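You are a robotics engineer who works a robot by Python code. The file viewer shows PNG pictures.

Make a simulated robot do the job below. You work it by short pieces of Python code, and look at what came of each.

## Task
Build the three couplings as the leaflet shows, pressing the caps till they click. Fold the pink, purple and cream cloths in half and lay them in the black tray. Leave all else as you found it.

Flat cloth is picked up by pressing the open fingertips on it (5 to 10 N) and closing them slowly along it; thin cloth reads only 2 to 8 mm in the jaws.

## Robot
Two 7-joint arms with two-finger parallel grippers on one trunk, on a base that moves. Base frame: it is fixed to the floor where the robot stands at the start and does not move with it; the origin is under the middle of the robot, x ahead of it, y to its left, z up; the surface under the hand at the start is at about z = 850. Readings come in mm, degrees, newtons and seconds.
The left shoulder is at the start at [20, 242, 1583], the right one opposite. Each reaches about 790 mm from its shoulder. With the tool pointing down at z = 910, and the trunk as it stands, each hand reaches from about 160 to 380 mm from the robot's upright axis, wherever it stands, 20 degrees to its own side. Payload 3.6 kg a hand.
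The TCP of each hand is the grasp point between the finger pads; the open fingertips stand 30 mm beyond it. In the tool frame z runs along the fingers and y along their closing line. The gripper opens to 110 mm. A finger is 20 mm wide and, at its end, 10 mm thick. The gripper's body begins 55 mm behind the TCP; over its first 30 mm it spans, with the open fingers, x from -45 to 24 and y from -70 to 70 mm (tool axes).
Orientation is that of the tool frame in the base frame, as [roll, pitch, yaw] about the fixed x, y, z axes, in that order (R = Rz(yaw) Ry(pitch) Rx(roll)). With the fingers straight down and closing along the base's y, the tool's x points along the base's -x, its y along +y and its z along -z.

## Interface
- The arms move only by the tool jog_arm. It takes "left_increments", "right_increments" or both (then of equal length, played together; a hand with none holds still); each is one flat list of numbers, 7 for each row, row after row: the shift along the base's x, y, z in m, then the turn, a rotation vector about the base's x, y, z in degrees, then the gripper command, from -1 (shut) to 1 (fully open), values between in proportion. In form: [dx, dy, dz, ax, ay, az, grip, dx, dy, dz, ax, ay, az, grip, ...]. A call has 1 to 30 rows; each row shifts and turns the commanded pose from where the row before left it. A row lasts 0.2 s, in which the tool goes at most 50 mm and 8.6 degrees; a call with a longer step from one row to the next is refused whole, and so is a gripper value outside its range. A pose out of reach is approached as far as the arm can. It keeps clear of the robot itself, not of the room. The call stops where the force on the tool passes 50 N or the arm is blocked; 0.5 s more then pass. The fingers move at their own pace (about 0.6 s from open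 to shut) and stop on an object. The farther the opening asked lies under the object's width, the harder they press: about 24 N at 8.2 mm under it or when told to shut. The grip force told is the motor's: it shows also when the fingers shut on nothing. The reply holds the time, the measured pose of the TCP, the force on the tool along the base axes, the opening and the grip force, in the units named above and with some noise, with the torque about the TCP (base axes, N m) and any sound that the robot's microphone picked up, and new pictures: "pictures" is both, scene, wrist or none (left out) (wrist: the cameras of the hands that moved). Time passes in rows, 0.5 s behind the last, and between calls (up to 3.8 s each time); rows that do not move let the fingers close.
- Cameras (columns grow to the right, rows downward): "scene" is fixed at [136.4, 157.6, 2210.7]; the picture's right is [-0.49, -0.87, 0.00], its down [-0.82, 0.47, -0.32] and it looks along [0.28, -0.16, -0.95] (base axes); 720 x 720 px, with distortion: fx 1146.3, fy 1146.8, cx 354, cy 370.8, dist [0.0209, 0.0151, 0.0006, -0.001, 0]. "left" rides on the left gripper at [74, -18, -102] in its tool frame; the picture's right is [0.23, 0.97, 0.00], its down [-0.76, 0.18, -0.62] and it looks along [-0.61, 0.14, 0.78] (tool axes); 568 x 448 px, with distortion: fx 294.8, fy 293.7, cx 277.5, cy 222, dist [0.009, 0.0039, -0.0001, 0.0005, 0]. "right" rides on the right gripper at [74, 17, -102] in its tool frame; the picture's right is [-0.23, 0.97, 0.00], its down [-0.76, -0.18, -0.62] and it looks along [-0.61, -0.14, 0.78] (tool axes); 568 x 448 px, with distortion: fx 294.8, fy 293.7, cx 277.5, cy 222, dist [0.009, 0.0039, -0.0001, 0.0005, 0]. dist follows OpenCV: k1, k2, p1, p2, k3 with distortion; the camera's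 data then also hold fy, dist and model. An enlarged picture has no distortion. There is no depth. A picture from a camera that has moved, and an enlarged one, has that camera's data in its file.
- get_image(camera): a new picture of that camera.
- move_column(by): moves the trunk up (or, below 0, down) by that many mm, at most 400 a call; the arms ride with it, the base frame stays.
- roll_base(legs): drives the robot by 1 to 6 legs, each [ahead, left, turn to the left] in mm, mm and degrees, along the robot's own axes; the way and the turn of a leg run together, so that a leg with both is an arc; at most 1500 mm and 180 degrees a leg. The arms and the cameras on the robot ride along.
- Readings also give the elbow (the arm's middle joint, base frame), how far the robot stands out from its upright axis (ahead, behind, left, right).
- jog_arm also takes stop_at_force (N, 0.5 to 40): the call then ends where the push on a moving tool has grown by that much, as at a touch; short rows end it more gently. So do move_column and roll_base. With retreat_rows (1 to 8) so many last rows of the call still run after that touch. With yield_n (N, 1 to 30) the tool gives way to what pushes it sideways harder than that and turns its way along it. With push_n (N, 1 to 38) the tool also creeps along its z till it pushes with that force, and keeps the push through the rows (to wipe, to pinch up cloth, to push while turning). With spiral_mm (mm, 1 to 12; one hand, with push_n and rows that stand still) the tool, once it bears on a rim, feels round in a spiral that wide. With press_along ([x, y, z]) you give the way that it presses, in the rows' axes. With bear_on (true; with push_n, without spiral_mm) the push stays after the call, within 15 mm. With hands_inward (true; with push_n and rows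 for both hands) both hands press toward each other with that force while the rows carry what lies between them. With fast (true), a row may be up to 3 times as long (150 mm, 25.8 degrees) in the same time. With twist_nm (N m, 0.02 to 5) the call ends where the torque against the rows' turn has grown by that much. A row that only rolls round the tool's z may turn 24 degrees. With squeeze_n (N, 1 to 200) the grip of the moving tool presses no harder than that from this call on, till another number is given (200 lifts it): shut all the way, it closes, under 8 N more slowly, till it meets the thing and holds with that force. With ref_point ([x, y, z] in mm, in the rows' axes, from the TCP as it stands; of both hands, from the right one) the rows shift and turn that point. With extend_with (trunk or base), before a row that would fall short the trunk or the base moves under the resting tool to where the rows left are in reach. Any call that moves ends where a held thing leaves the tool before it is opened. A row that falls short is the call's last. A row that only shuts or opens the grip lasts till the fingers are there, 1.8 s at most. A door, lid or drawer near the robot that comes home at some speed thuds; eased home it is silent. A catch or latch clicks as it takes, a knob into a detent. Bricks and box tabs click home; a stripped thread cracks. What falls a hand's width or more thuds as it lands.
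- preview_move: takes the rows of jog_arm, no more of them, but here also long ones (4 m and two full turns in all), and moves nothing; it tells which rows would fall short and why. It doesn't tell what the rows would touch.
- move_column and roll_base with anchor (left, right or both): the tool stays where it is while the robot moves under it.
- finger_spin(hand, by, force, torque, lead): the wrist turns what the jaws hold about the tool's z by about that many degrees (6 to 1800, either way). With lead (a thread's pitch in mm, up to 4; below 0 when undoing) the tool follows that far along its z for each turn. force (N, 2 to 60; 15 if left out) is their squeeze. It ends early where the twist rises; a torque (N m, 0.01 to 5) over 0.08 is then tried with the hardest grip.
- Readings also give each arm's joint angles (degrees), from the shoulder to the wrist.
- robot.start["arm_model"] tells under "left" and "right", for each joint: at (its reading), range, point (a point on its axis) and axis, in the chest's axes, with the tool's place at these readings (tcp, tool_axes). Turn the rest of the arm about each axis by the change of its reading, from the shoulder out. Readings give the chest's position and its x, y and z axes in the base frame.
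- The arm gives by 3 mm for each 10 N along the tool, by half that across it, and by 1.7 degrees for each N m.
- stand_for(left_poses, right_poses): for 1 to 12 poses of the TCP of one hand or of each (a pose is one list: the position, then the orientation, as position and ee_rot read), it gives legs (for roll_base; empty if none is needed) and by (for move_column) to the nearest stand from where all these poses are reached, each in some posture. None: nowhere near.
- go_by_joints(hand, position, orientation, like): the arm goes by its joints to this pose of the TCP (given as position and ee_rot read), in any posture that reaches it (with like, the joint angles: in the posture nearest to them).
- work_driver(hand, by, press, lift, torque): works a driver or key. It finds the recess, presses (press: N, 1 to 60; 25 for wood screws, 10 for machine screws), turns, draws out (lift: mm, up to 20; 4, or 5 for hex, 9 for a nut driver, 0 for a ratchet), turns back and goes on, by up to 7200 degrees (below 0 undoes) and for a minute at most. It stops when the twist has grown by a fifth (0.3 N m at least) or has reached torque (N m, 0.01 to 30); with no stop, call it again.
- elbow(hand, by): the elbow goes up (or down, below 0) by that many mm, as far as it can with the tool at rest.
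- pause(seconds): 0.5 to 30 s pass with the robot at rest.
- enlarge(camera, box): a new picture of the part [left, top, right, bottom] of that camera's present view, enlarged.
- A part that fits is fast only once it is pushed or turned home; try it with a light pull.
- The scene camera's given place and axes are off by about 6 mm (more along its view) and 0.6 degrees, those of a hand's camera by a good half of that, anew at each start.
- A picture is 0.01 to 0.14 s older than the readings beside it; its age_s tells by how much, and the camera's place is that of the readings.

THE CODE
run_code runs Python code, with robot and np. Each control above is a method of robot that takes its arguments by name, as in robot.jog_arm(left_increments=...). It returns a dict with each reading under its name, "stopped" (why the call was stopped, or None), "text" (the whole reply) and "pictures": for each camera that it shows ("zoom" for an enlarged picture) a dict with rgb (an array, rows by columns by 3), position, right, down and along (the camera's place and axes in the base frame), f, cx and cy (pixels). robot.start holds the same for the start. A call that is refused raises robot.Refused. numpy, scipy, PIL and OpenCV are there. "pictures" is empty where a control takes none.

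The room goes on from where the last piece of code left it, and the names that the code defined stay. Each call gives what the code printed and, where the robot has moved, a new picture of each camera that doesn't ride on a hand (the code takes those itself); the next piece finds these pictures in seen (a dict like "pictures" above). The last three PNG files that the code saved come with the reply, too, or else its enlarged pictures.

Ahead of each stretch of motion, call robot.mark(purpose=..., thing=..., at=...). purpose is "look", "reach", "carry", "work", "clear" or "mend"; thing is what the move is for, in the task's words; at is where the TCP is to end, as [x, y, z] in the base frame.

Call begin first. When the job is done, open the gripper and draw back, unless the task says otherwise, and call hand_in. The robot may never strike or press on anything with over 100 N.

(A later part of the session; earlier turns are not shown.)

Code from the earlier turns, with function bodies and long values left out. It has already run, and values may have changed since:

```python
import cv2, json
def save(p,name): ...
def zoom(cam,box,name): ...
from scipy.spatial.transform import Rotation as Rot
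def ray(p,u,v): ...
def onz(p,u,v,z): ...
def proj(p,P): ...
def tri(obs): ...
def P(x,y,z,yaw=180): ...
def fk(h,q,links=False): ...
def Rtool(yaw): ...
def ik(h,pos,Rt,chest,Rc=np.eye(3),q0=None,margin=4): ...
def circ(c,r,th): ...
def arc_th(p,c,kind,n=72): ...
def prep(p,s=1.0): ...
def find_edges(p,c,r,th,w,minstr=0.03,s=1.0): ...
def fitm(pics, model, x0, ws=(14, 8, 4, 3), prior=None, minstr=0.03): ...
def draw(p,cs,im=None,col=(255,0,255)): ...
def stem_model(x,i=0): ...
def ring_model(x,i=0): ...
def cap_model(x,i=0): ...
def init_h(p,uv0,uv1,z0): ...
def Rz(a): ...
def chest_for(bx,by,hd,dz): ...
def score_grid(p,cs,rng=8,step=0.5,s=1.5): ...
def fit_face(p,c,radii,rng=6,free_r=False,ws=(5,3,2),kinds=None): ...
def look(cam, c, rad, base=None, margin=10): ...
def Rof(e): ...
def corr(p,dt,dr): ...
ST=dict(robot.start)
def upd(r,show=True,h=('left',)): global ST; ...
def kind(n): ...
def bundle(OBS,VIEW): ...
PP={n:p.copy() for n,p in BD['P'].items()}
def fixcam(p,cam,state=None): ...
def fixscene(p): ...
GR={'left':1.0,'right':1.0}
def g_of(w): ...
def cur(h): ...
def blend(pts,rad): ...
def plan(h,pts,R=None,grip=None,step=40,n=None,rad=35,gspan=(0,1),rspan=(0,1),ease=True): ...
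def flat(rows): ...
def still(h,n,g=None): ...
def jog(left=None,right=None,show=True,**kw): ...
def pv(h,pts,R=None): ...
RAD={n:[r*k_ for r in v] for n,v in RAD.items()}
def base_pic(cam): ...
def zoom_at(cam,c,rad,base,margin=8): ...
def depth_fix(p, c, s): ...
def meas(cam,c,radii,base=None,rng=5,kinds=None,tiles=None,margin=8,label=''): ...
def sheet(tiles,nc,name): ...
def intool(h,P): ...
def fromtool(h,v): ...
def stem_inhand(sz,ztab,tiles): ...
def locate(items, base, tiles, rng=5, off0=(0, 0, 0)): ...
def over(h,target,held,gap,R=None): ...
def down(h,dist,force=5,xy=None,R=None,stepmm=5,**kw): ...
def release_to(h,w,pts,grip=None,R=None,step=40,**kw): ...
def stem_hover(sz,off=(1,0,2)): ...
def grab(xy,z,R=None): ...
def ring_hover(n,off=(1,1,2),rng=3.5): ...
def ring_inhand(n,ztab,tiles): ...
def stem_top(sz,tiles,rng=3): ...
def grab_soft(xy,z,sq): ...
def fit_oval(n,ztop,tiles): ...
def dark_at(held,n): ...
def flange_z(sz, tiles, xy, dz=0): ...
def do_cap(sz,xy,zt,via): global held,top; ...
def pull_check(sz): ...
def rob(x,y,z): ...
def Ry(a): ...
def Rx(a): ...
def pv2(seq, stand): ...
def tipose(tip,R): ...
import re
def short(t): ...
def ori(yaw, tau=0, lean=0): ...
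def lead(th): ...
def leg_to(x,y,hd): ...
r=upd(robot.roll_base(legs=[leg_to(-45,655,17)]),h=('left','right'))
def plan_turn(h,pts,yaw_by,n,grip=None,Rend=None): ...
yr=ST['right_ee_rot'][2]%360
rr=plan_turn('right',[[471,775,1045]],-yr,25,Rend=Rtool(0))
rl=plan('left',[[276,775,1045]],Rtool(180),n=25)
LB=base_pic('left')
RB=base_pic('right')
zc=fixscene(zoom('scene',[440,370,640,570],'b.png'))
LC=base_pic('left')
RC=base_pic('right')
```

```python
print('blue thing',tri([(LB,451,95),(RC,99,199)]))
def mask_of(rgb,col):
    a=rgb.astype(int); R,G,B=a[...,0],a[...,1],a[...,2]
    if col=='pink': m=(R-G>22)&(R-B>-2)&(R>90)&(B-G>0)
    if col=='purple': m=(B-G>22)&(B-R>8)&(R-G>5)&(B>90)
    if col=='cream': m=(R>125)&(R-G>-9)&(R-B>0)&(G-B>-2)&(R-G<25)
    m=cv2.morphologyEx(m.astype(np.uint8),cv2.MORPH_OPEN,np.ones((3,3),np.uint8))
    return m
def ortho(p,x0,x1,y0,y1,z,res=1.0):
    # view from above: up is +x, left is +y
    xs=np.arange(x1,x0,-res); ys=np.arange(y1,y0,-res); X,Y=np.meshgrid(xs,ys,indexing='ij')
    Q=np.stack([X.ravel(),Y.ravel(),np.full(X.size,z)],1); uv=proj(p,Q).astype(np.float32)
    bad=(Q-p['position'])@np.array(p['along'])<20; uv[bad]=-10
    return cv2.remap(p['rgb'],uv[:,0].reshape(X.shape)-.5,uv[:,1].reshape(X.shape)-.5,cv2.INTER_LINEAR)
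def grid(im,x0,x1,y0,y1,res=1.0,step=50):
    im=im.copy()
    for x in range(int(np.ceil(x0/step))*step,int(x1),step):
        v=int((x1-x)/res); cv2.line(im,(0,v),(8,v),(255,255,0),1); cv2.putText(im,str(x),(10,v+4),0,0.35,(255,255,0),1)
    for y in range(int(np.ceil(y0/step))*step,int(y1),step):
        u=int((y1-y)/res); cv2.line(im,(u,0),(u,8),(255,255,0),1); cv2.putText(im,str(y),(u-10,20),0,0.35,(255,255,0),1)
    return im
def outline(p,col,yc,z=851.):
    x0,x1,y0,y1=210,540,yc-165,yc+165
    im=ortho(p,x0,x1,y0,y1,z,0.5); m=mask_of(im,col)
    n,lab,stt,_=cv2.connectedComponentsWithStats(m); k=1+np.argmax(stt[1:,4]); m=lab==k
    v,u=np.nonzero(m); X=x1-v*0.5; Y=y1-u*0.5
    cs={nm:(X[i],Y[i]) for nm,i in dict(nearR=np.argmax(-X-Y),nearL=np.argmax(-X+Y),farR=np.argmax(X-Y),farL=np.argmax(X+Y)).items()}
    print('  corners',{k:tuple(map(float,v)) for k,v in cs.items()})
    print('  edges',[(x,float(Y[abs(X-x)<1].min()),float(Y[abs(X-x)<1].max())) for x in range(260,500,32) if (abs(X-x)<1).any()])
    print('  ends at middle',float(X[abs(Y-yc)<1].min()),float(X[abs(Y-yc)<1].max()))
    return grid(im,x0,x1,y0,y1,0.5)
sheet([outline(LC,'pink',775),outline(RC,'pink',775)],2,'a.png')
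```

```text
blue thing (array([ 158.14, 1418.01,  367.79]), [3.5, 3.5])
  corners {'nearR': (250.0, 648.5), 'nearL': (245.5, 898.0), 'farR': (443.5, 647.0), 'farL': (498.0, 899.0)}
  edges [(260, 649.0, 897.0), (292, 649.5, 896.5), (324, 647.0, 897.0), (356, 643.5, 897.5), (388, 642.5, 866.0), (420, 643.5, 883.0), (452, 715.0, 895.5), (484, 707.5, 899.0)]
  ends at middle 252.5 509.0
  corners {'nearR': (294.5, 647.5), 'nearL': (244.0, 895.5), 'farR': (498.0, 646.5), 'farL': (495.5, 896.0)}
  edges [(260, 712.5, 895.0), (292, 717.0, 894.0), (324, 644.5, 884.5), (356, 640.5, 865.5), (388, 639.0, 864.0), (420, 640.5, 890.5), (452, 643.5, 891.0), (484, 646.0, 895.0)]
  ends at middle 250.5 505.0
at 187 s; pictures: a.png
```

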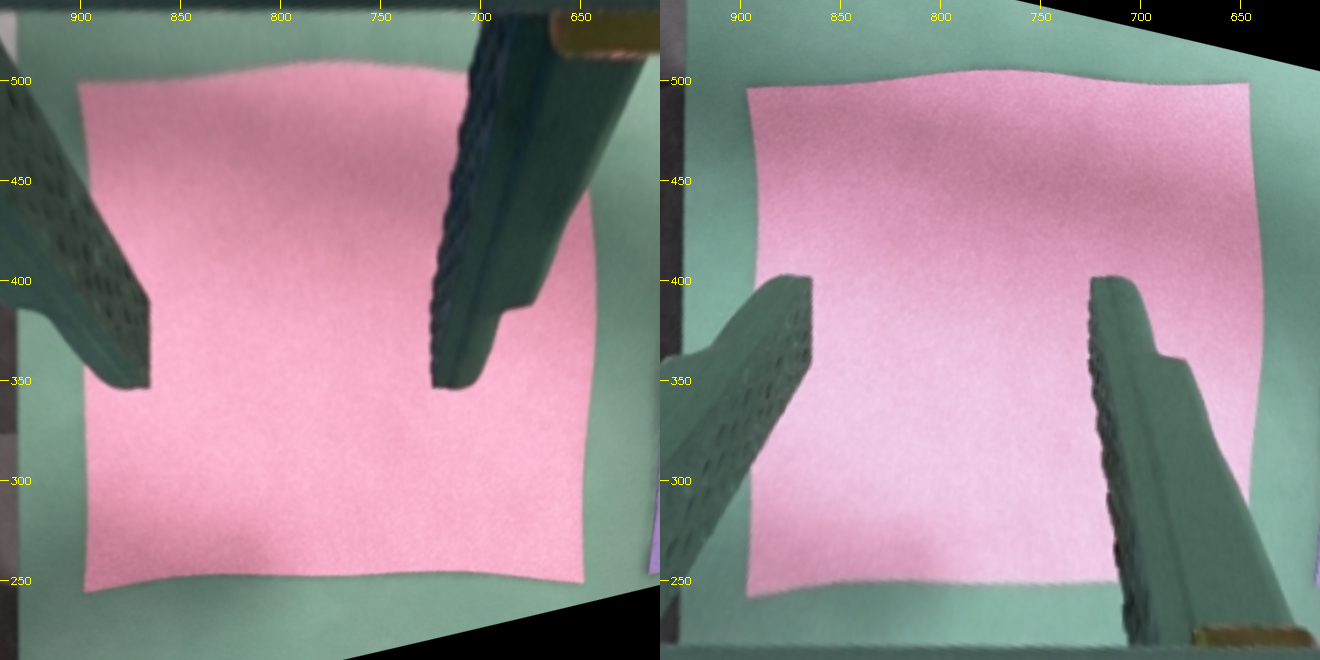

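```python
r=upd(robot.move_column(by=-100),h=('left','right')); print(r['chest position'],r['chest axes'],r['stands out'],r.get('heard'))
def S_(t): return re.sub(r' \(1 is at ','',short(t)).replace('the arm ','').replace(' at its end','')
for bx in (5,20):
 for th in (13,17,21):
  for tau,lL,lR in ((15,15,0),(20,15,0),(25,15,0),(25,0,0)):
    out=[]
    for yh,z in ((-130,985),(-80,935),(0,875),(50,865),(100,865)):
        seq=[(tipose([400,60,1020],ori(180,10)),tipose([598,60,1020],ori(0,10))),(tipose([606,yh,z],ori(180,tau,lL)),tipose([804,yh,z],ori(0,tau,lR)))]
        out.append(S_(pv2(seq,(bx,0,th))))
    print(bx,th,(tau,lL,lR),out)
LD=base_pic('left'); RD_=base_pic('right'); sheet([LD['rgb'],RD_['rgb']],2,'a.png')
```

```text
t=189.1 stopped=None
  left: pos=[275.0, 773.5, 946.6] rot=[179.9, 0.4, 179.9] F=[-0.1, 0.1, -0.2] T=[-0.01, -0.01, 0.0] open=59.8 gf=0.0 q=[121.3, 13.9, -106.5, 123.9, 123.7, -83.2, 112.3] el=[236.9, 1044.9, 1225.0]
  right: pos=[471.4, 771.9, 945.6] rot=[179.9, 0.0, 0.0] F=[-0.3, 0.2, -0.3] T=[-0.03, -0.04, 0.01] open=59.8 gf=0.1 q=[102.6, 15.6, -90.9, 84.7, -124.0, 108.9, 51.0] el=[423.2, 487.1, 1133.0]
[21.7, 676.0, 1137.0] [[0.9367, 0.287, -0.2007], [-0.2929, 0.9561, -0.0001], [0.1918, 0.0588, 0.9797]] [620.0, 300.0, 360.0, 360.0] None
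5 13 (15, 15, 0) ['l2:joint 2:46.0 | r2:is stretched:13.0', 'r2:is stretched:22.0', 'r2:is stretched:58.0', 'r2:is stretched:83.0', 'r2:is stretched:106.0']
5 13 (20, 15, 0) ['l2:joint 2:33.0', 'ok', 'r2:is stretched:33.0', 'r2:is stretched:63.0', 'r2:is stretched:91.0']
5 13 (25, 15, 0) ['l2:joint 2:22.0', 'ok', 'r2:is stretched:7.0', 'r2:is stretched:40.0', 'r2:is stretched:73.0']
5 13 (25, 0, 0) ['l2:joint 2:70.0', 'l2:joint 2:22.0', 'r2:is stretched:7.0', 'r2:is stretched:40.0', 'r2:is stretched:73.0']
5 17 (15, 15, 0) ['l2:joint 2:78.0', 'l2:joint 2:31.0', 'r2:is stretched:30.0', 'r2:is stretched:54.0', 'r2:is stretched:80.0']
5 17 (20, 15, 0) ['l2:joint 2:67.0', 'l2:joint 2:16.0', 'r2:is stretched:4.0', 'r2:is stretched:33.0', 'r2:is stretched:63.0']
5 17 (25, 15, 0) ['l2:joint 2:57.0', 'ok', 'ok', 'r2:is stretched:10.0', 'r2:is stretched:44.0']
5 17 (25, 0, 0) ['l2:joint 2:100.0', 'l2:joint 2:54.0', 'ok', 'r2:is stretched:10.0', 'r2:is stretched:44.0']
5 21 (15, 15, 0) ['l2:joint 2:111.0', 'l2:joint 2:67.0', 'r2:is stretched:3.0', 'r2:is stretched:30.0', 'r2:is stretched:55.0']
5 21 (20, 15, 0) ['l2:joint 2:102.0', 'l2:joint 2:54.0', 'ok', 'r2:is stretched:7.0', 'r2:is stretched:36.0']
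5 21 (25, 15, 0) ['l2:joint 2:93.0', 'l2:joint 2:42.0', 'ok', 'ok', 'r2:is stretched:16.0']
5 21 (25, 0, 0) ['l2:joint 2:130.0', 'l2:joint 2:89.0', 'l2:joint 2:12.0', 'ok', 'r2:is stretched:16.0']
20 13 (15, 15, 0) ['l2:joint 2:34.0', 'ok', 'r2:is stretched:35.0', 'r2:is stretched:62.0', 'r2:is stretched:87.0']
20 13 (20, 15, 0) ['l2:joint 2:22.0', 'ok', 'r2:is stretched:9.0', 'r2:is stretched:41.0', 'r2:is stretched:70.0']
20 13 (25, 15, 0) ['l2:joint 2:10.0', 'ok', 'ok', 'r2:is stretched:18.0', 'r2:is stretched:52.0']
20 13 (25, 0, 0) ['l2:joint 2:61.0', 'l2:joint 2:11.0', 'ok', 'r2:is stretched:18.0', 'r2:is stretched:52.0']
20 17 (15, 15, 0) ['l2:joint 2:66.0', 'l2:joint 2:18.0', 'r2:is stretched:7.0', 'r2:is stretched:34.0', 'r2:is stretched:62.0']
20 17 (20, 15, 0) ['l2:joint 2:56.0', 'ok', 'ok', 'r2:is stretched:11.0', 'r2:is stretched:44.0']
20 17 (25, 15, 0) ['l2:joint 2:46.0', 'ok', 'ok', 'ok', 'r2:is stretched:23.0']
20 17 (25, 0, 0) ['l2:joint 2:91.0', 'l2:joint 2:45.0', 'ok', 'ok', 'r2:is stretched:23.0']
20 21 (15, 15, 0) ['l2:joint 2:99.0', 'l2:joint 2:54.0', 'ok', 'r2:is stretched:10.0', 'r2:is stretched:38.0']
20 21 (20, 15, 0) ['l2:joint 2:90.0', 'l2:joint 2:40.0', 'ok', 'ok', 'r2:is stretched:18.0']
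20 21 (25, 15, 0) ['l2:joint 2:82.0', 'l2:joint 2:28.0', 'ok', 'ok', 'ok']
20 21 (25, 0, 0) ['l2:joint 2:122.0', 'l2:joint 2:79.0', 'ok', 'ok', 'ok']
at 189 s; pictures: scene, a.png
```

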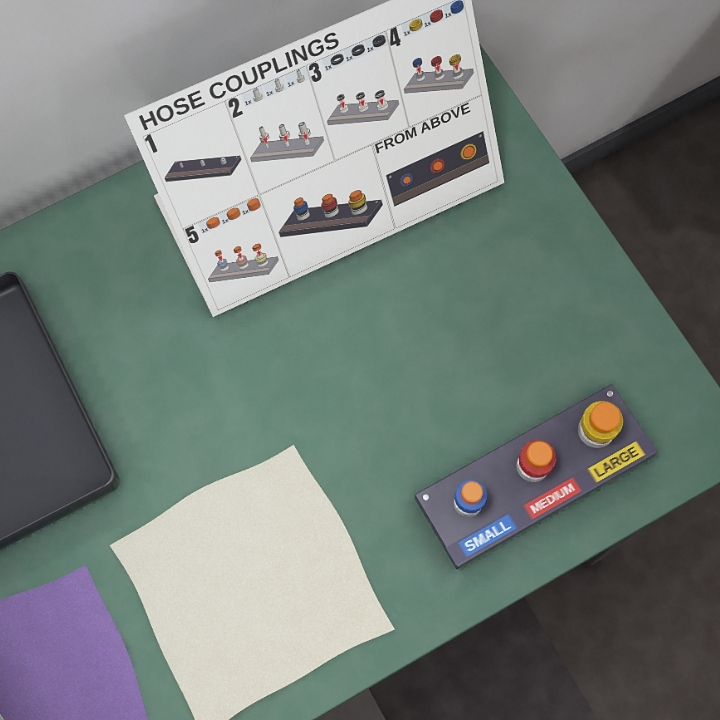

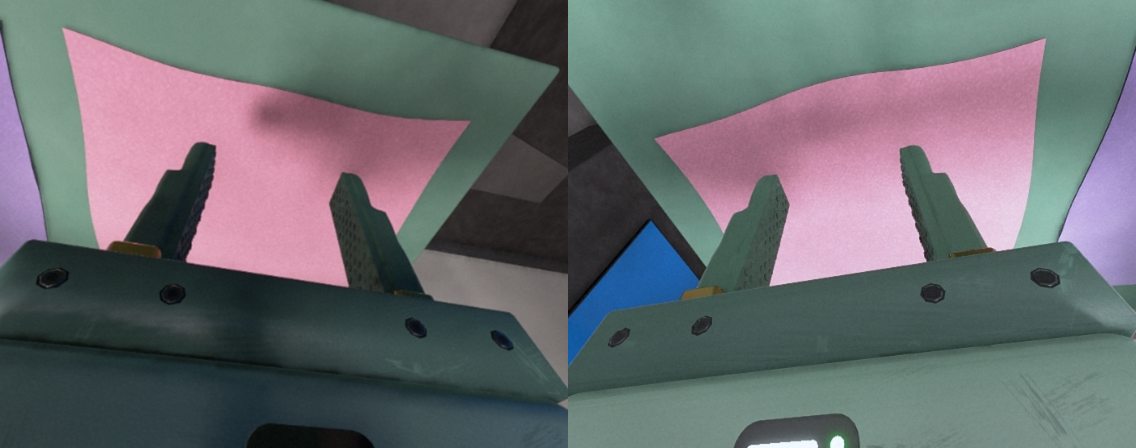

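```python
t1=outline(LD,'pink',775); t2=outline(RD_,'pink',775)
jog(left=plan('left',[[279,773,887]],Rtool(180),n=4),right=plan('right',[[477,770,886]],Rtool(0),n=4))
robot.mark(purpose='work',thing='pink cloth',at=[279,773,880])
r=jog(left=still('left',5),right=still('right',5),push_n=7)
b1=base_pic('left'); b2=base_pic('right'); sheet([b1['rgb'],b2['rgb']],2,'a.png')
```

```text
corners {'nearR': (248.0, 647.0), 'nearL': (244.0, 897.0), 'farR': (424.0, 642.0), 'farL': (424.0, 882.0)}
  edges [(260, 647.5, 896.0), (292, 647.5, 895.5), (324, 645.5, 896.0), (356, 641.5, 846.0), (388, 640.0, 864.0), (420, 641.0, 882.0)]
  ends at middle 251.5 424.0
  corners {'nearR': (330.0, 645.0), 'nearL': (330.5, 879.0), 'farR': (498.0, 647.5), 'farL': (495.0, 897.5)}
  edges [(356, 642.0, 865.5), (388, 640.5, 846.5), (420, 641.5, 892.0), (452, 644.5, 892.0), (484, 646.5, 896.0)]
  ends at middle 329.5 504.5
t=190.4 stopped=None
  left: pos=[279.9, 773.5, 885.6] rot=[-179.9, -0.5, 179.9] F=[-0.2, -0.6, 0.3] T=[0.08, -0.03, 0.0] open=59.8 gf=0.1 q=[113.3, 12.1, -111.8, 121.3, 113.3, -79.9, 112.3] el=[251.9, 1039.9, 1180.0]
  right: pos=[477.6, 770.1, 885.1] rot=[179.8, 0.1, 0.0] F=[0.0, 0.1, 0.2] T=[-0.01, -0.02, -0.01] open=59.8 gf=0.0 q=[96.2, 15.4, -92.8, 82.6, -126.7, 103.0, 52.4] el=[420.8, 488.0, 1098.3]
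  extra: {"left joints allow a turn about the tool's z of": [320.0, -120.0], "right joints allow a turn about the tool's z of": [140.0, -230.0]}
t=191.5 stopped=None
  left: pos=[279.9, 772.7, 882.2] rot=[-179.8, -0.5, 179.9] F=[0.1, 0.7, 8.4] T=[0.04, 0.0, 0.0] open=59.8 gf=0.0 q=[112.7, 12.0, -112.1, 121.0, 112.6, -79.7, 112.4] el=[252.0, 1039.0, 1178.0]
  right: pos=[477.3, 770.0, 882.3] rot=[179.9, 0.0, 0.0] F=[-0.9, -1.9, 7.2] T=[-0.03, -0.06, 0.01] open=59.8 gf=0.0 q=[95.8, 15.3, -92.9, 82.4, -126.9, 102.5, 52.5] el=[421.0, 487.9, 1095.9]
  extra: {'left_mean force': [0.42, 0.05, 3.97], 'right_mean force': [-0.83, -1.08, 4.93], "left joints allow a turn about the tool's z of": [320.0, -120.0], "right joints allow a turn about the tool's z of": [140.0, -230.0]}
at 192 s; pictures: scene, a.png
```

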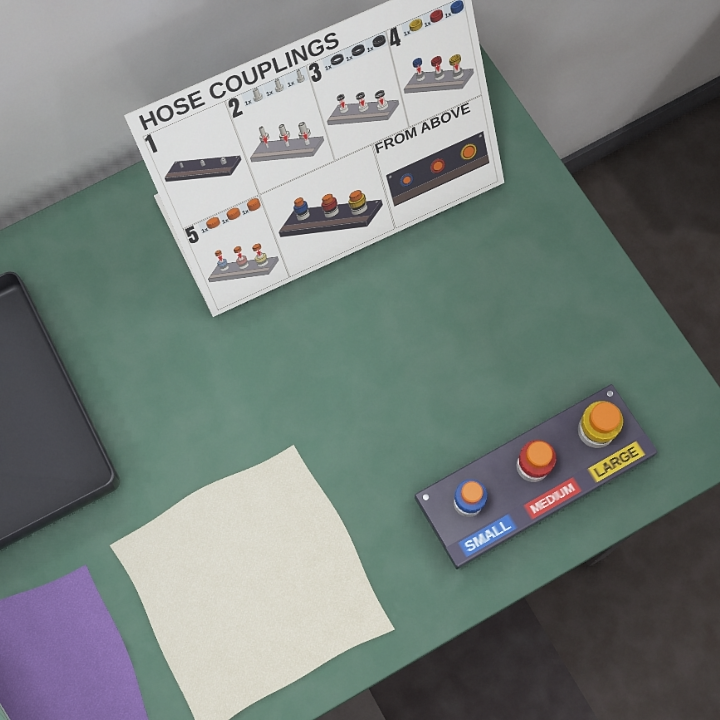

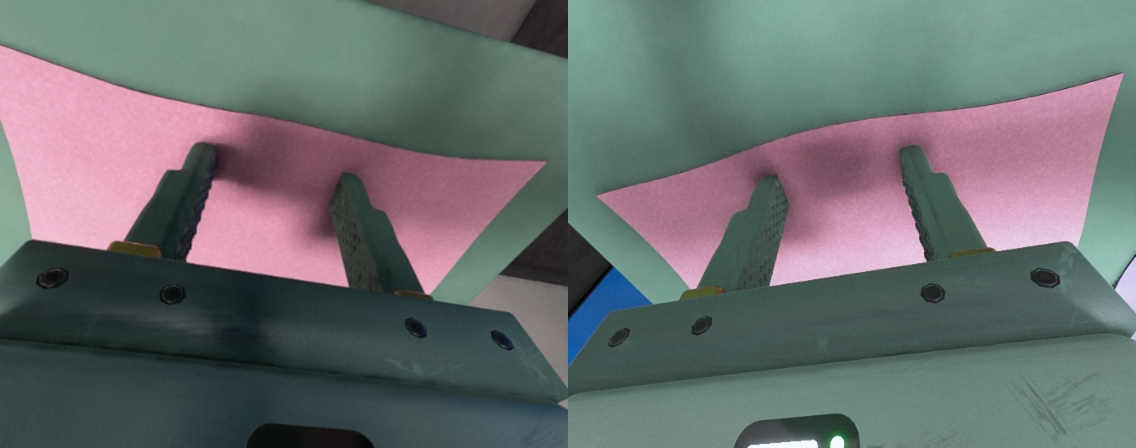

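```python
cl=[[0,0,0,0,0,0,g_of(w)] for w in (52,44,36,28,20,13)]+[[0,0,0,0,0,0,-1]]*2
r=jog(left=[list(x) for x in cl],right=[list(x) for x in cl],push_n=7)
b1=base_pic('left'); b2=base_pic('right')
z1=zoom_at('left',fromtool('left',[0,0,20]),35,b1); z2=zoom_at('right',fromtool('right',[0,0,20]),35,b2)
sheet([b1['rgb'],b2['rgb'],z1['rgb'],z2['rgb']],2,'a.png')
```

```text
t=199.3 stopped=None
  left: pos=[279.7, 773.0, 882.3] rot=[-180.0, -0.3, 179.9] F=[0.0, 1.1, 8.2] T=[0.03, 0.07, -0.06] open=5.4 gf=5.6 q=[113.0, 11.9, -112.3, 121.1, 112.5, -79.5, 112.5] el=[252.3, 1038.8, 1179.0]
  right: pos=[477.2, 769.6, 882.5] rot=[-179.9, -0.4, 0.1] F=[-0.8, -1.1, 5.9] T=[-0.08, -0.02, -0.02] open=5.1 gf=2.9 q=[95.8, 15.6, -92.9, 83.0, -127.2, 102.3, 52.9] el=[421.0, 486.9, 1095.8]
  extra: {'left_mean force': [0.27, 0.75, 6.96], 'right_mean force': [-1.03, -1.19, 6.91], "left joints allow a turn about the tool's z of": [320.0, -120.0], "right joints allow a turn about the tool's z of": [140.0, -230.0]}
at 199 s; pictures: scene, a.png
```

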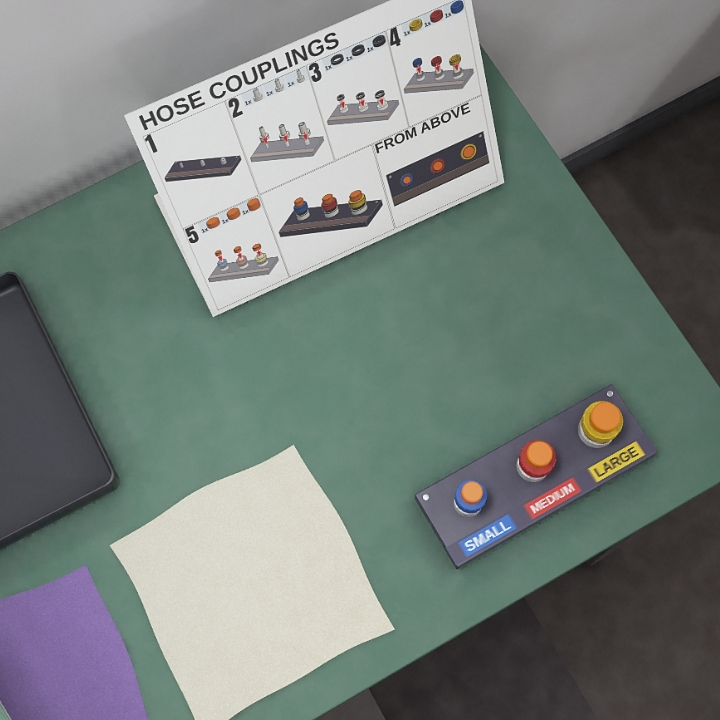

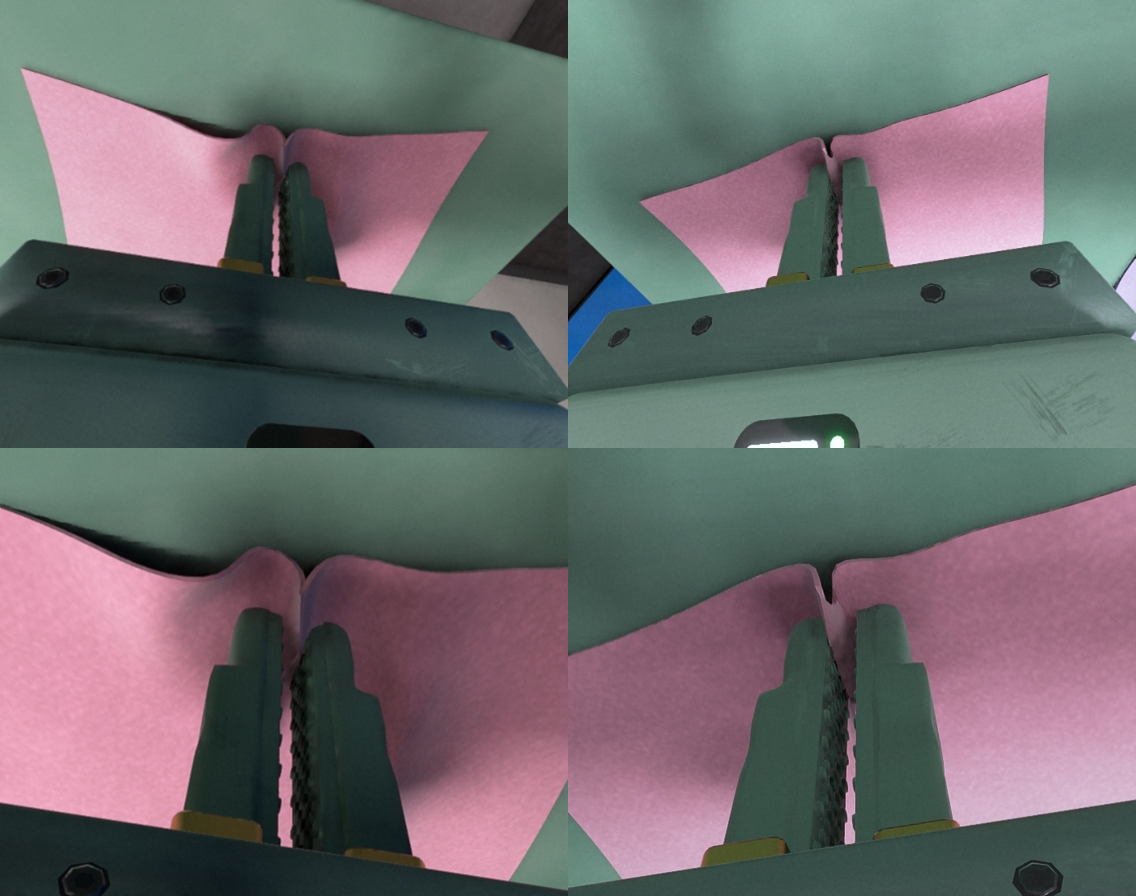

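```python
print('near corners',onz(b1,21,68,851),onz(b1,489,131,851),'far corners',onz(b2,1049-568,73,851),onz(b2,640-568,202,851))
r=upd(robot.pause(seconds=0.5),h=('left','right'))
def plan2(pl,pr,RL=None,RR=None,n=10,**kw):
    return plan('left',pl,RL,n=n,**kw),plan('right',pr,RR,n=n,**kw)
rl,rr=plan2([[280,773,1015]],[[477,770,1015]],n=10)
print(robot.preview_move(left_increments=flat(rl),right_increments=flat(rr))['text'])
```

```text
near corners [255.18 663.68 851.  ] [236.04 861.94 851.  ] far corners [506.51 674.83 851.  ] [487.56 879.51 851.  ]
t=199.8 stopped=None
  left: pos=[279.7, 773.0, 882.3] rot=[-180.0, -0.4, 179.9] F=[0.0, 0.9, 8.1] T=[0.01, 0.06, -0.05] open=5.4 gf=5.6 q=[113.0, 11.9, -112.3, 121.1, 112.6, -79.5, 112.5] el=[252.3, 1038.8, 1179.0]
  right: pos=[477.2, 769.6, 882.5] rot=[-179.9, -0.4, 0.0] F=[-1.1, -1.5, 6.5] T=[-0.04, -0.03, -0.02] open=5.1 gf=3.2 q=[95.8, 15.6, -92.9, 83.0, -127.2, 102.3, 52.9] el=[421.0, 486.9, 1095.8]
every row is in reach
at 200 s; pictures: scene
```

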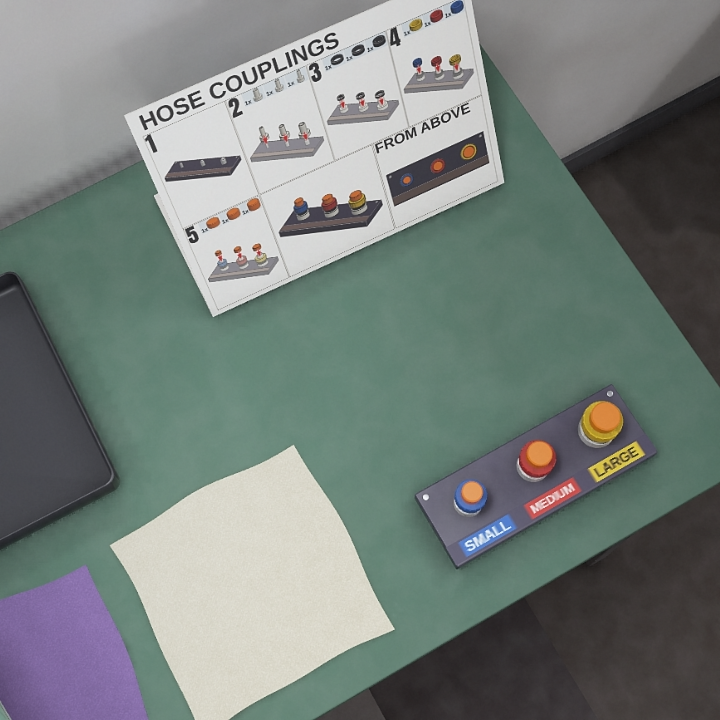

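```python
robot.mark(purpose='work',thing='pink cloth',at=[280,773,1015])
jog(left=rl,right=rr)
def two(name='a.png',rad=110,dz=70):
    b1=base_pic('left'); b2=base_pic('right')
    z1=zoom_at('left',cur('left')[0]-[0,0,dz],rad*0.6,b1); z2=zoom_at('right',cur('right')[0]-[0,0,dz],rad*0.6,b2)
    sheet([b1['rgb'],b2['rgb'],z1['rgb'],z2['rgb']],2,name); return b1,b2,z1,z2
b1,b2,z1,z2=two()
```

```text
t=202.3 stopped=None
  left: pos=[279.8, 772.8, 1012.3] rot=[-180.0, -0.4, 179.9] F=[0.6, -0.2, -0.2] T=[0.02, 0.0, 0.0] open=2.4 gf=24.1 q=[130.2, 15.3, -102.1, 120.9, 138.2, -87.1, 107.4] el=[216.0, 1045.1, 1270.0]
  right: pos=[477.1, 770.5, 1010.8] rot=[-179.8, 0.1, 0.1] F=[-0.6, 0.0, -0.5] T=[0.0, 0.01, 0.0] open=2.7 gf=23.9 q=[110.4, 15.5, -90.0, 82.4, -119.4, 114.1, 46.5] el=[419.0, 487.0, 1174.9]
  extra: {"left joints allow a turn about the tool's z of": [330.0, -100.0], "right joints allow a turn about the tool's z of": [150.0, -220.0]}
at 204 s; pictures: scene, a.png
```

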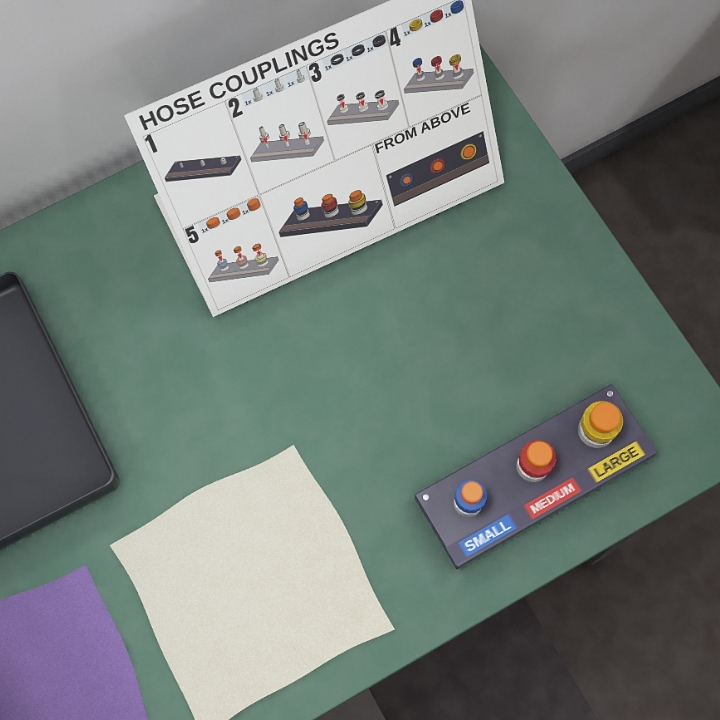

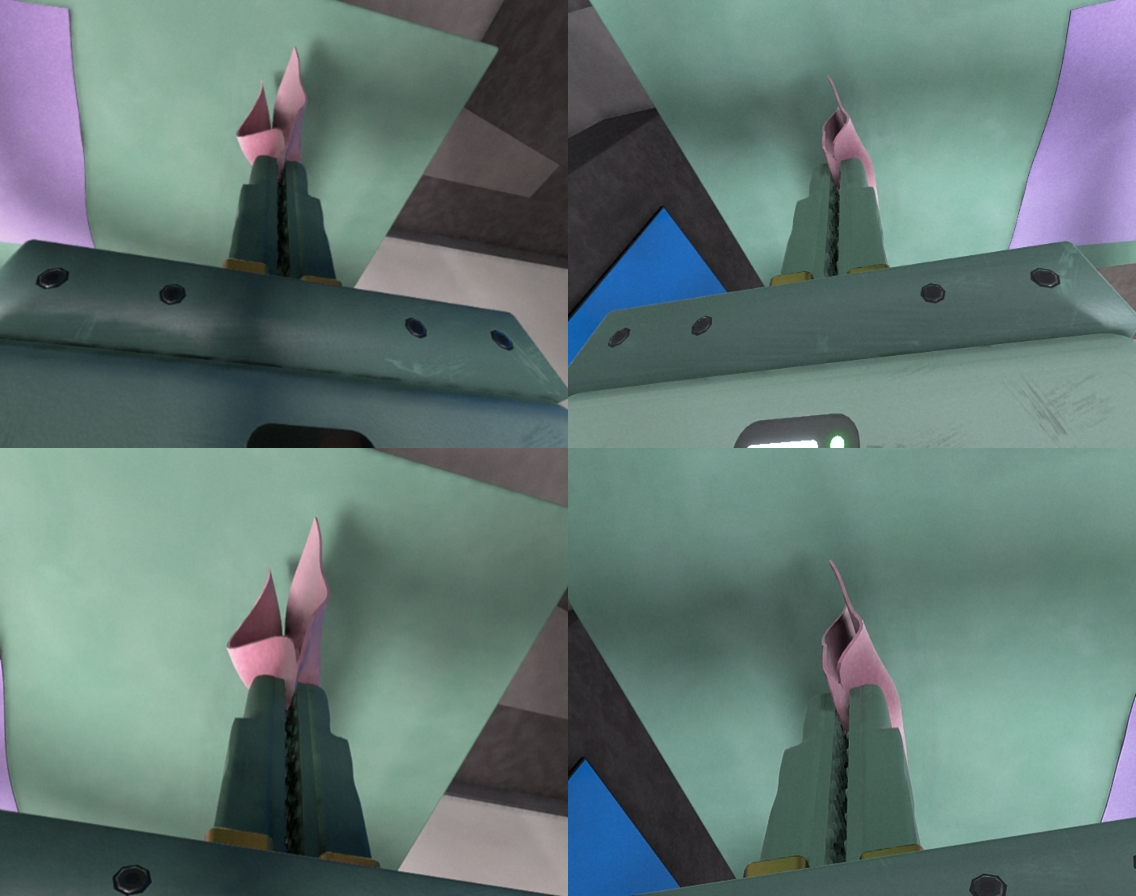

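```python
for z in (875,885): print(z,'near',onz(b1,294,47,z),onz(b1,262,81,z),'far',onz(b2,261,76,z),onz(b2,270,112,z))
za=zoom_at('right',[500,770,930],22,b2); zb=zoom_at('left',[255,770,940],30,b1); sheet([zb['rgb'],za['rgb']],2,'a.png')
XN,XF=606,803
def lay_seq(y_end,zf=852,tau=27):
    # fingertip poses of the laying stroke, ending at y_end
    out=[]
    for dy,dz,lL in ((-170,112,26),(-135,88,24),(-95,55,21),(-50,25,18),(0,9,15)):
        out.append((tipose([XN,y_end+dy,zf+dz],ori(180,tau,lL)),tipose([XF,y_end+dy,zf+dz],ori(0,tau,0))))
    return out
for bx in (10,20):
  for yb in (620,635,650):
    seq=[(tipose([430,yb+40,1010],ori(180,12,10)),tipose([627,yb+40,1010],ori(0,12))),(tipose([XN,690-165,1000],ori(180,27,26)),tipose([XF,690-165,1000],ori(0,27)))]+lay_seq(690)
    print(bx,yb,S_(pv2(seq,(bx,yb,17))))
```

```text
875 near [236.25 775.07 875.  ] [262.58 757.52 875.  ] far [504.83 774.14 875.  ] [477.93 773.86 875.  ]
885 near [235.05 774.34 885.  ] [260.27 757.53 885.  ] far [506.87 773.18 885.  ] [481.1  772.91 885.  ]
10 620 r7:is stretched:8.0
10 635 ok
10 650 l2, 3:joint 2:3.0
20 620 ok
20 635 ok
20 650 ok
at 204 s; pictures: scene, a.png
```

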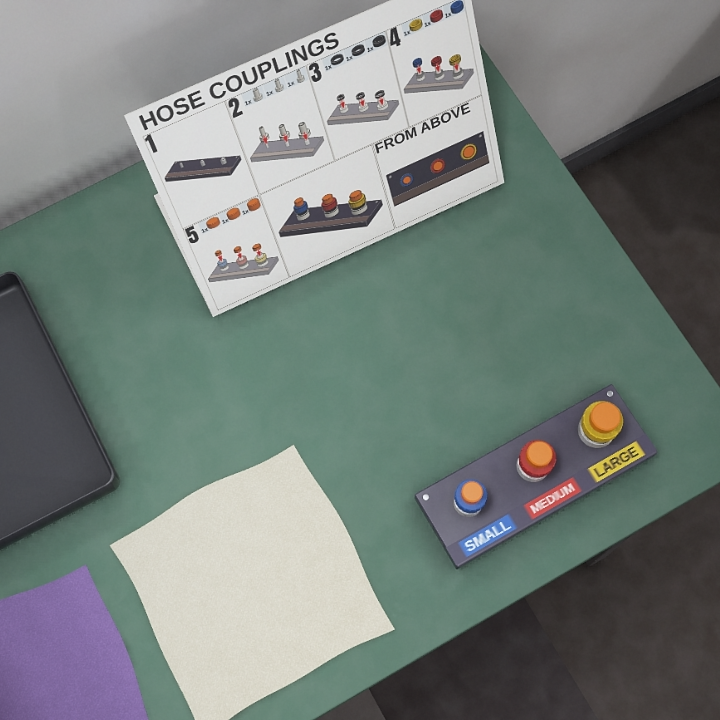

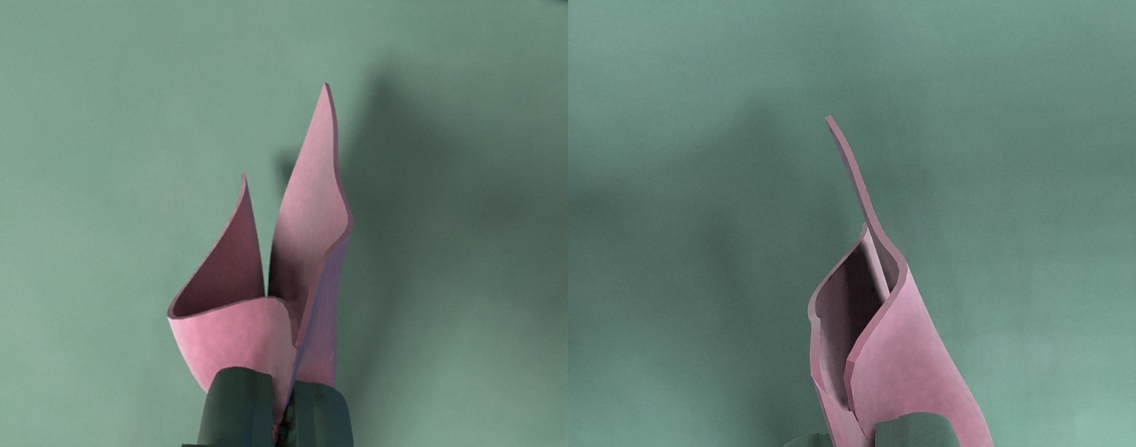

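```python
from scipy.spatial.transform import Slerp
from scipy.interpolate import PchipInterpolator
def plan_seq(seq,step=25,n=None,grips=None,ease=True):
    # seq: list of ((tcpL,RL),(tcpR,RR)); one smooth, synchronous path of both fingertips
    K=[((cur('left')),(cur('right')))]+list(seq)
    tips=np.array([[k[i][0]+30*k[i][1][:,2] for i in (0,1)] for k in K])
    d=[max(np.linalg.norm(tips[j+1]-tips[j],axis=1).max(),max(np.degrees(Rot.from_matrix(K[j+1][i][1]@K[j][i][1].T).magnitude()) for i in (0,1))*step/5.5,1e-3) for j in range(len(K)-1)]
    s=np.r_[0,np.cumsum(d)]
    n=n or int(np.ceil(1.3*s[-1]/step)); t=np.arange(n+1)/n; u=(0.45*t+0.55*(3*t*t-2*t**3) if ease else t)*s[-1]; u=np.clip(u,0,s[-1])
    out=[]
    for i,h in enumerate(('left','right')):
        Tp=PchipInterpolator(s,tips[:,i])(u); Rs=Slerp(s,Rot.from_matrix([k[i][1] for k in K]))(u).as_matrix()
        Pp=Tp-30*Rs[:,:,2]
        out.append([[*((Pp[j+1]-Pp[j])/1000),*Rot.from_matrix(Rs[j+1]@Rs[j].T).as_rotvec(degrees=True),GR[h] if grips is None else grips] for j in range(n)])
    return out
def check(rl,rr):
    t=robot.preview_move(left_increments=flat(rl),right_increments=flat(rr))['text']; print(len(rl),'rows:',t[:400]); return t.startswith('every')
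def both(x,y,z,tau,lL,lR=0,sp=197,dyR=-2.5):
    return (tipose([x,y,z],ori(180,tau,lL)),tipose([x+sp,y+dyR,z],ori(0,tau,lR)))
stand=np.array([18,637.]); dxy=stand-ST['robot x, y, heading'][:2]; print(dxy)
seq=[both(320,745,1005,4,4),both(XN-dxy[0],528-dxy[1],1005,27,26)]
rl,rr=plan_seq(seq,step=26)
assert check(rl,rr)
robot.mark(purpose='carry',thing='pink cloth',at=[590,697,887])
jog(left=rl,right=rr)
r=upd(robot.roll_base(legs=[leg_to(stand[0],stand[1],17.1)]),h=('left','right')); print(r['robot x, y, heading'],r.get('heard'))
b1,b2,z1,z2=two()
```

```text
[ 62.5 -17.5]
18 rows: every row is in reach
t=207.9 stopped=None
  left: pos=[530.4, 557.5, 1028.0] rot=[-151.2, 24.0, -166.9] F=[2.6, -0.6, -1.3] T=[0.05, -0.25, 0.14] open=2.4 gf=24.2 q=[111.4, -19.6, -93.3, 58.6, 104.0, -64.6, 89.9] el=[277.2, 869.0, 1174.0]
  right: pos=[726.4, 542.8, 1031.9] rot=[179.6, -27.2, -0.3] F=[-3.6, 0.1, 1.2] T=[-0.01, 0.23, 0.0] open=3.1 gf=23.9 q=[111.7, 37.5, -95.0, 64.1, -129.2, 89.6, 19.3] el=[411.1, 368.1, 1170.9]
  extra: {"left joints allow a turn about the tool's z of": [260.0, -90.0], "right joints allow a turn about the tool's z of": [170.0, -190.0]}
t=209.8 stopped=None
  left: pos=[594.0, 541.5, 1028.8] rot=[-151.2, 24.1, -166.8] F=[2.6, 0.1, -1.1] T=[-0.02, -0.2, 0.08] open=2.4 gf=23.6 q=[111.4, -19.7, -93.2, 58.2, 104.1, -64.6, 89.7] el=[340.0, 851.9, 1174.0]
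  right: pos=[789.9, 526.8, 1032.9] rot=[179.6, -27.3, -0.3] F=[-3.5, -0.1, 1.1] T=[0.02, 0.17, 0.01] open=3.1 gf=24.0 q=[111.8, 37.4, -95.0, 63.8, -129.1, 89.6, 19.2] el=[475.0, 351.9, 1171.1]
[13.1, 636.9, 17.3] None
at 210 s; pictures: scene, a.png
```

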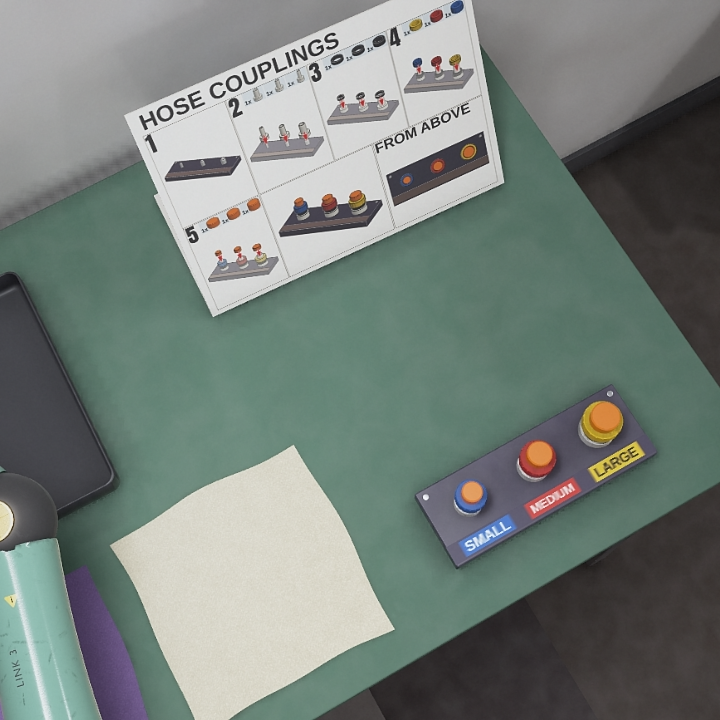

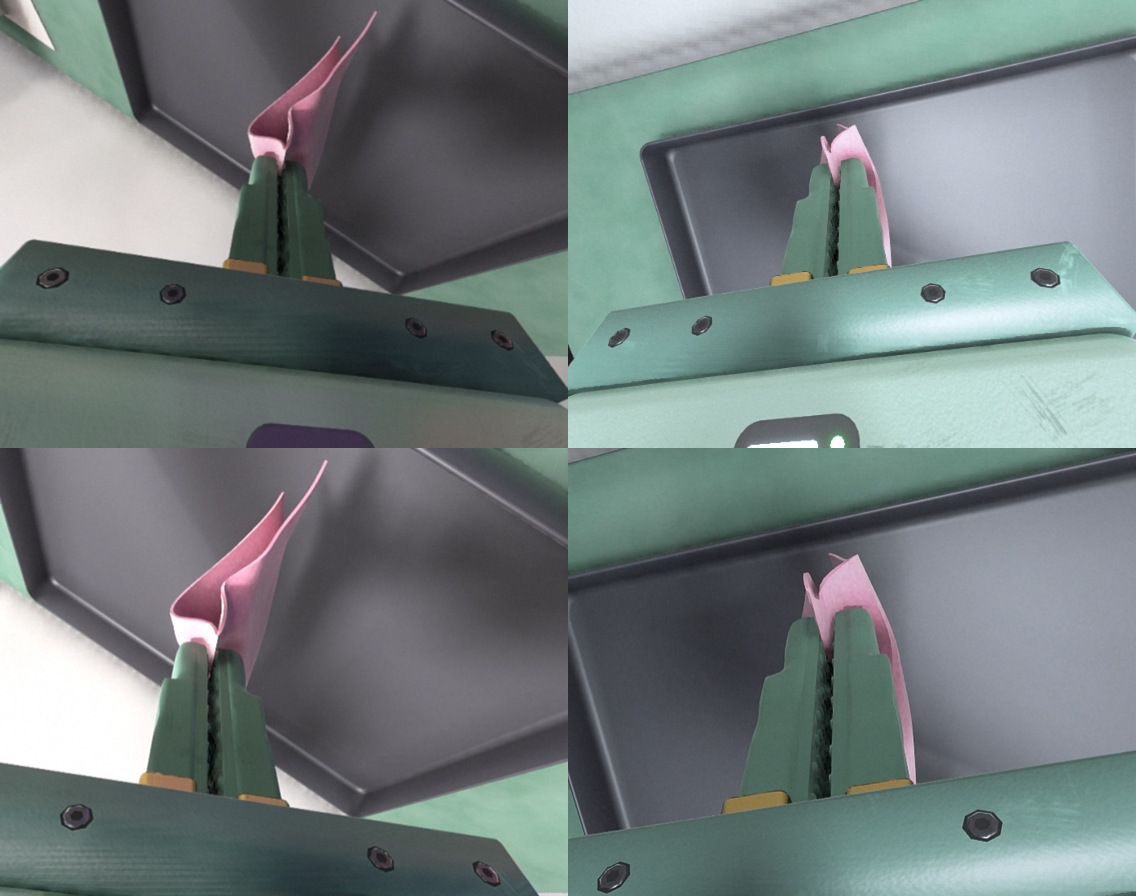

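```python
def ov(p,z,box=(530,900,250,760),res=0.8,g=0.7):
    im=ortho(p,*box,z,res); im=(255*(im/255.)**g).astype(np.uint8); return grid(im,*box,res)
sheet([ov(b1,852),ov(b2,852),ov(b1,885),ov(b2,885)],2,'a.png')
for z in (895,905): print(z,'near',onz(b1,376,12,z),onz(b1,339,37,z),'far',onz(b2,854-568,126,z),onz(b2,838-568,125,z))
print('far-left rim corner',tri([(b1,400,293),(b2,75,147)]),'floor corner',tri([(b1,402,275),(b2,103,154)]))
```

```text
895 near [578.63 522.77 895.  ] [601.15 508.49 895.  ] far [842.3  518.49 895.  ] [846.09 531.69 895.  ]
905 near [573.74 524.31 905.  ] [595.07 510.79 905.  ] far [841.1  518.09 905.  ] [844.74 530.79 905.  ]
far-left rim corner (array([869.62, 728.8 , 880.01]), [4.3, 4.3]) floor corner (array([860.91, 717.51, 858.55]), [4.3, 4.3])
at 210 s; pictures: a.png
```

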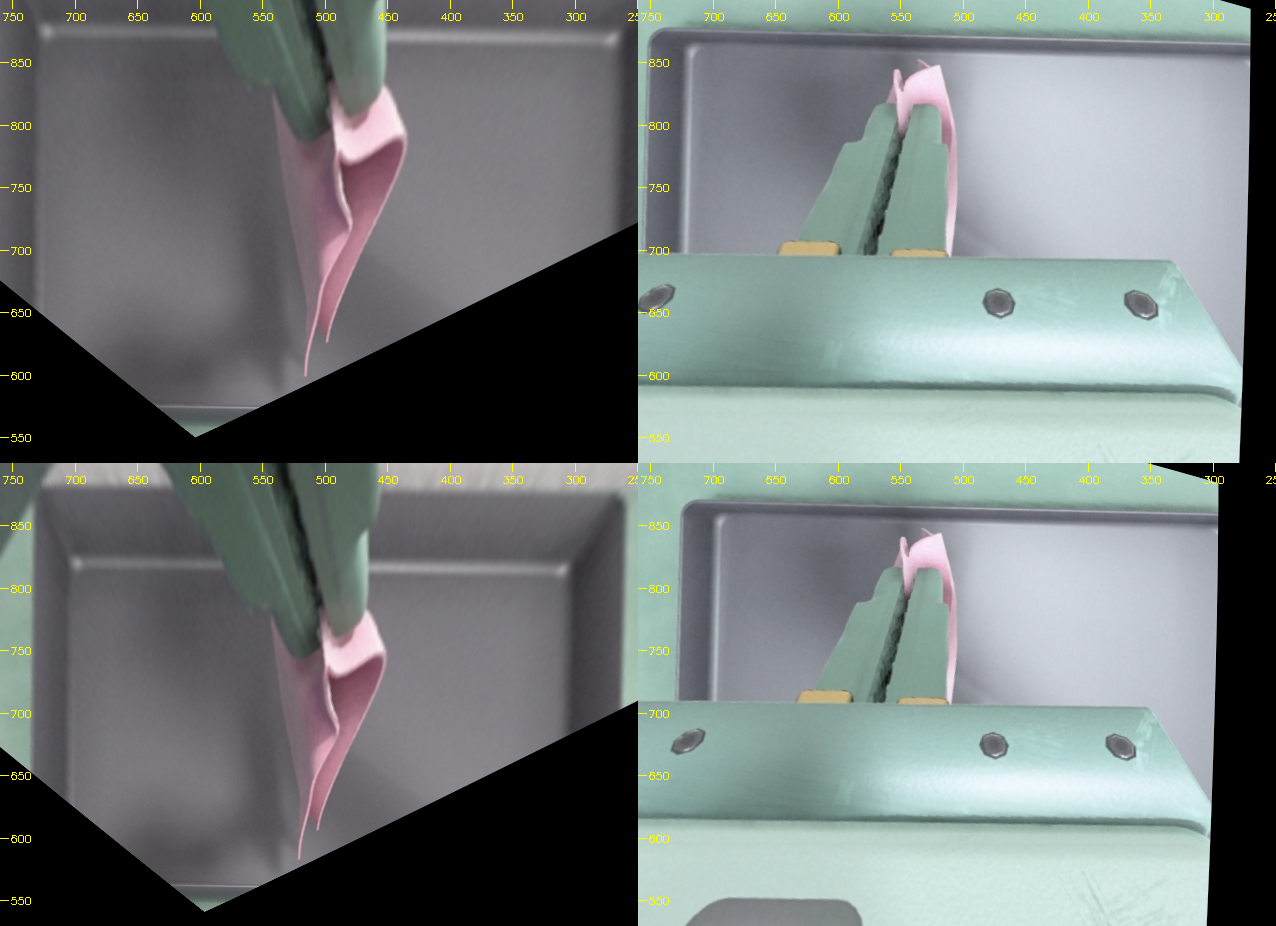

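```python
ZF=856.
def stroke(y_end,xn=609,sp=193,tau=27):
    return [both(xn,y_end+dy,ZF+dz,tau,lL,sp=sp) for dy,dz,lL in ((-156,112,26),(-125,88,24),(-85,57,21),(-45,28,18),(0,13,15))]
rl,rr=plan_seq(stroke(686),step=17)
assert check(rl,rr)
robot.mark(purpose='carry',thing='pink cloth',at=[595,693,895])
jog(left=rl,right=rr)
b1,b2,z1,z2=two(dz=30)
sheet([ov(b1,861),ov(b2,861)],2,'b.png')
```

```text
18 rows: every row is in reach
t=215.1 stopped=None
  left: pos=[595.7, 692.1, 894.7] rot=[-163.3, 25.9, -172.5] F=[-0.1, 0.0, -0.4] T=[-0.04, -0.17, 0.05] open=2.4 gf=24.9 q=[102.8, -0.3, -105.6, 76.4, 90.3, -58.8, 87.8] el=[340.0, 959.1, 1126.3]
  right: pos=[788.8, 682.7, 895.5] rot=[-180.0, -26.9, 0.0] F=[-0.7, -0.2, 1.0] T=[0.01, 0.14, 0.01] open=2.7 gf=24.2 q=[96.2, 10.0, -93.5, 37.9, -132.1, 76.5, 29.6] el=[479.9, 500.9, 1096.1]
  extra: {"left joints allow a turn about the tool's z of": [260.0, -80.0], "right joints allow a turn about the tool's z of": [150.0, -200.0]}
at 215 s; pictures: scene, a.png, b.png
```

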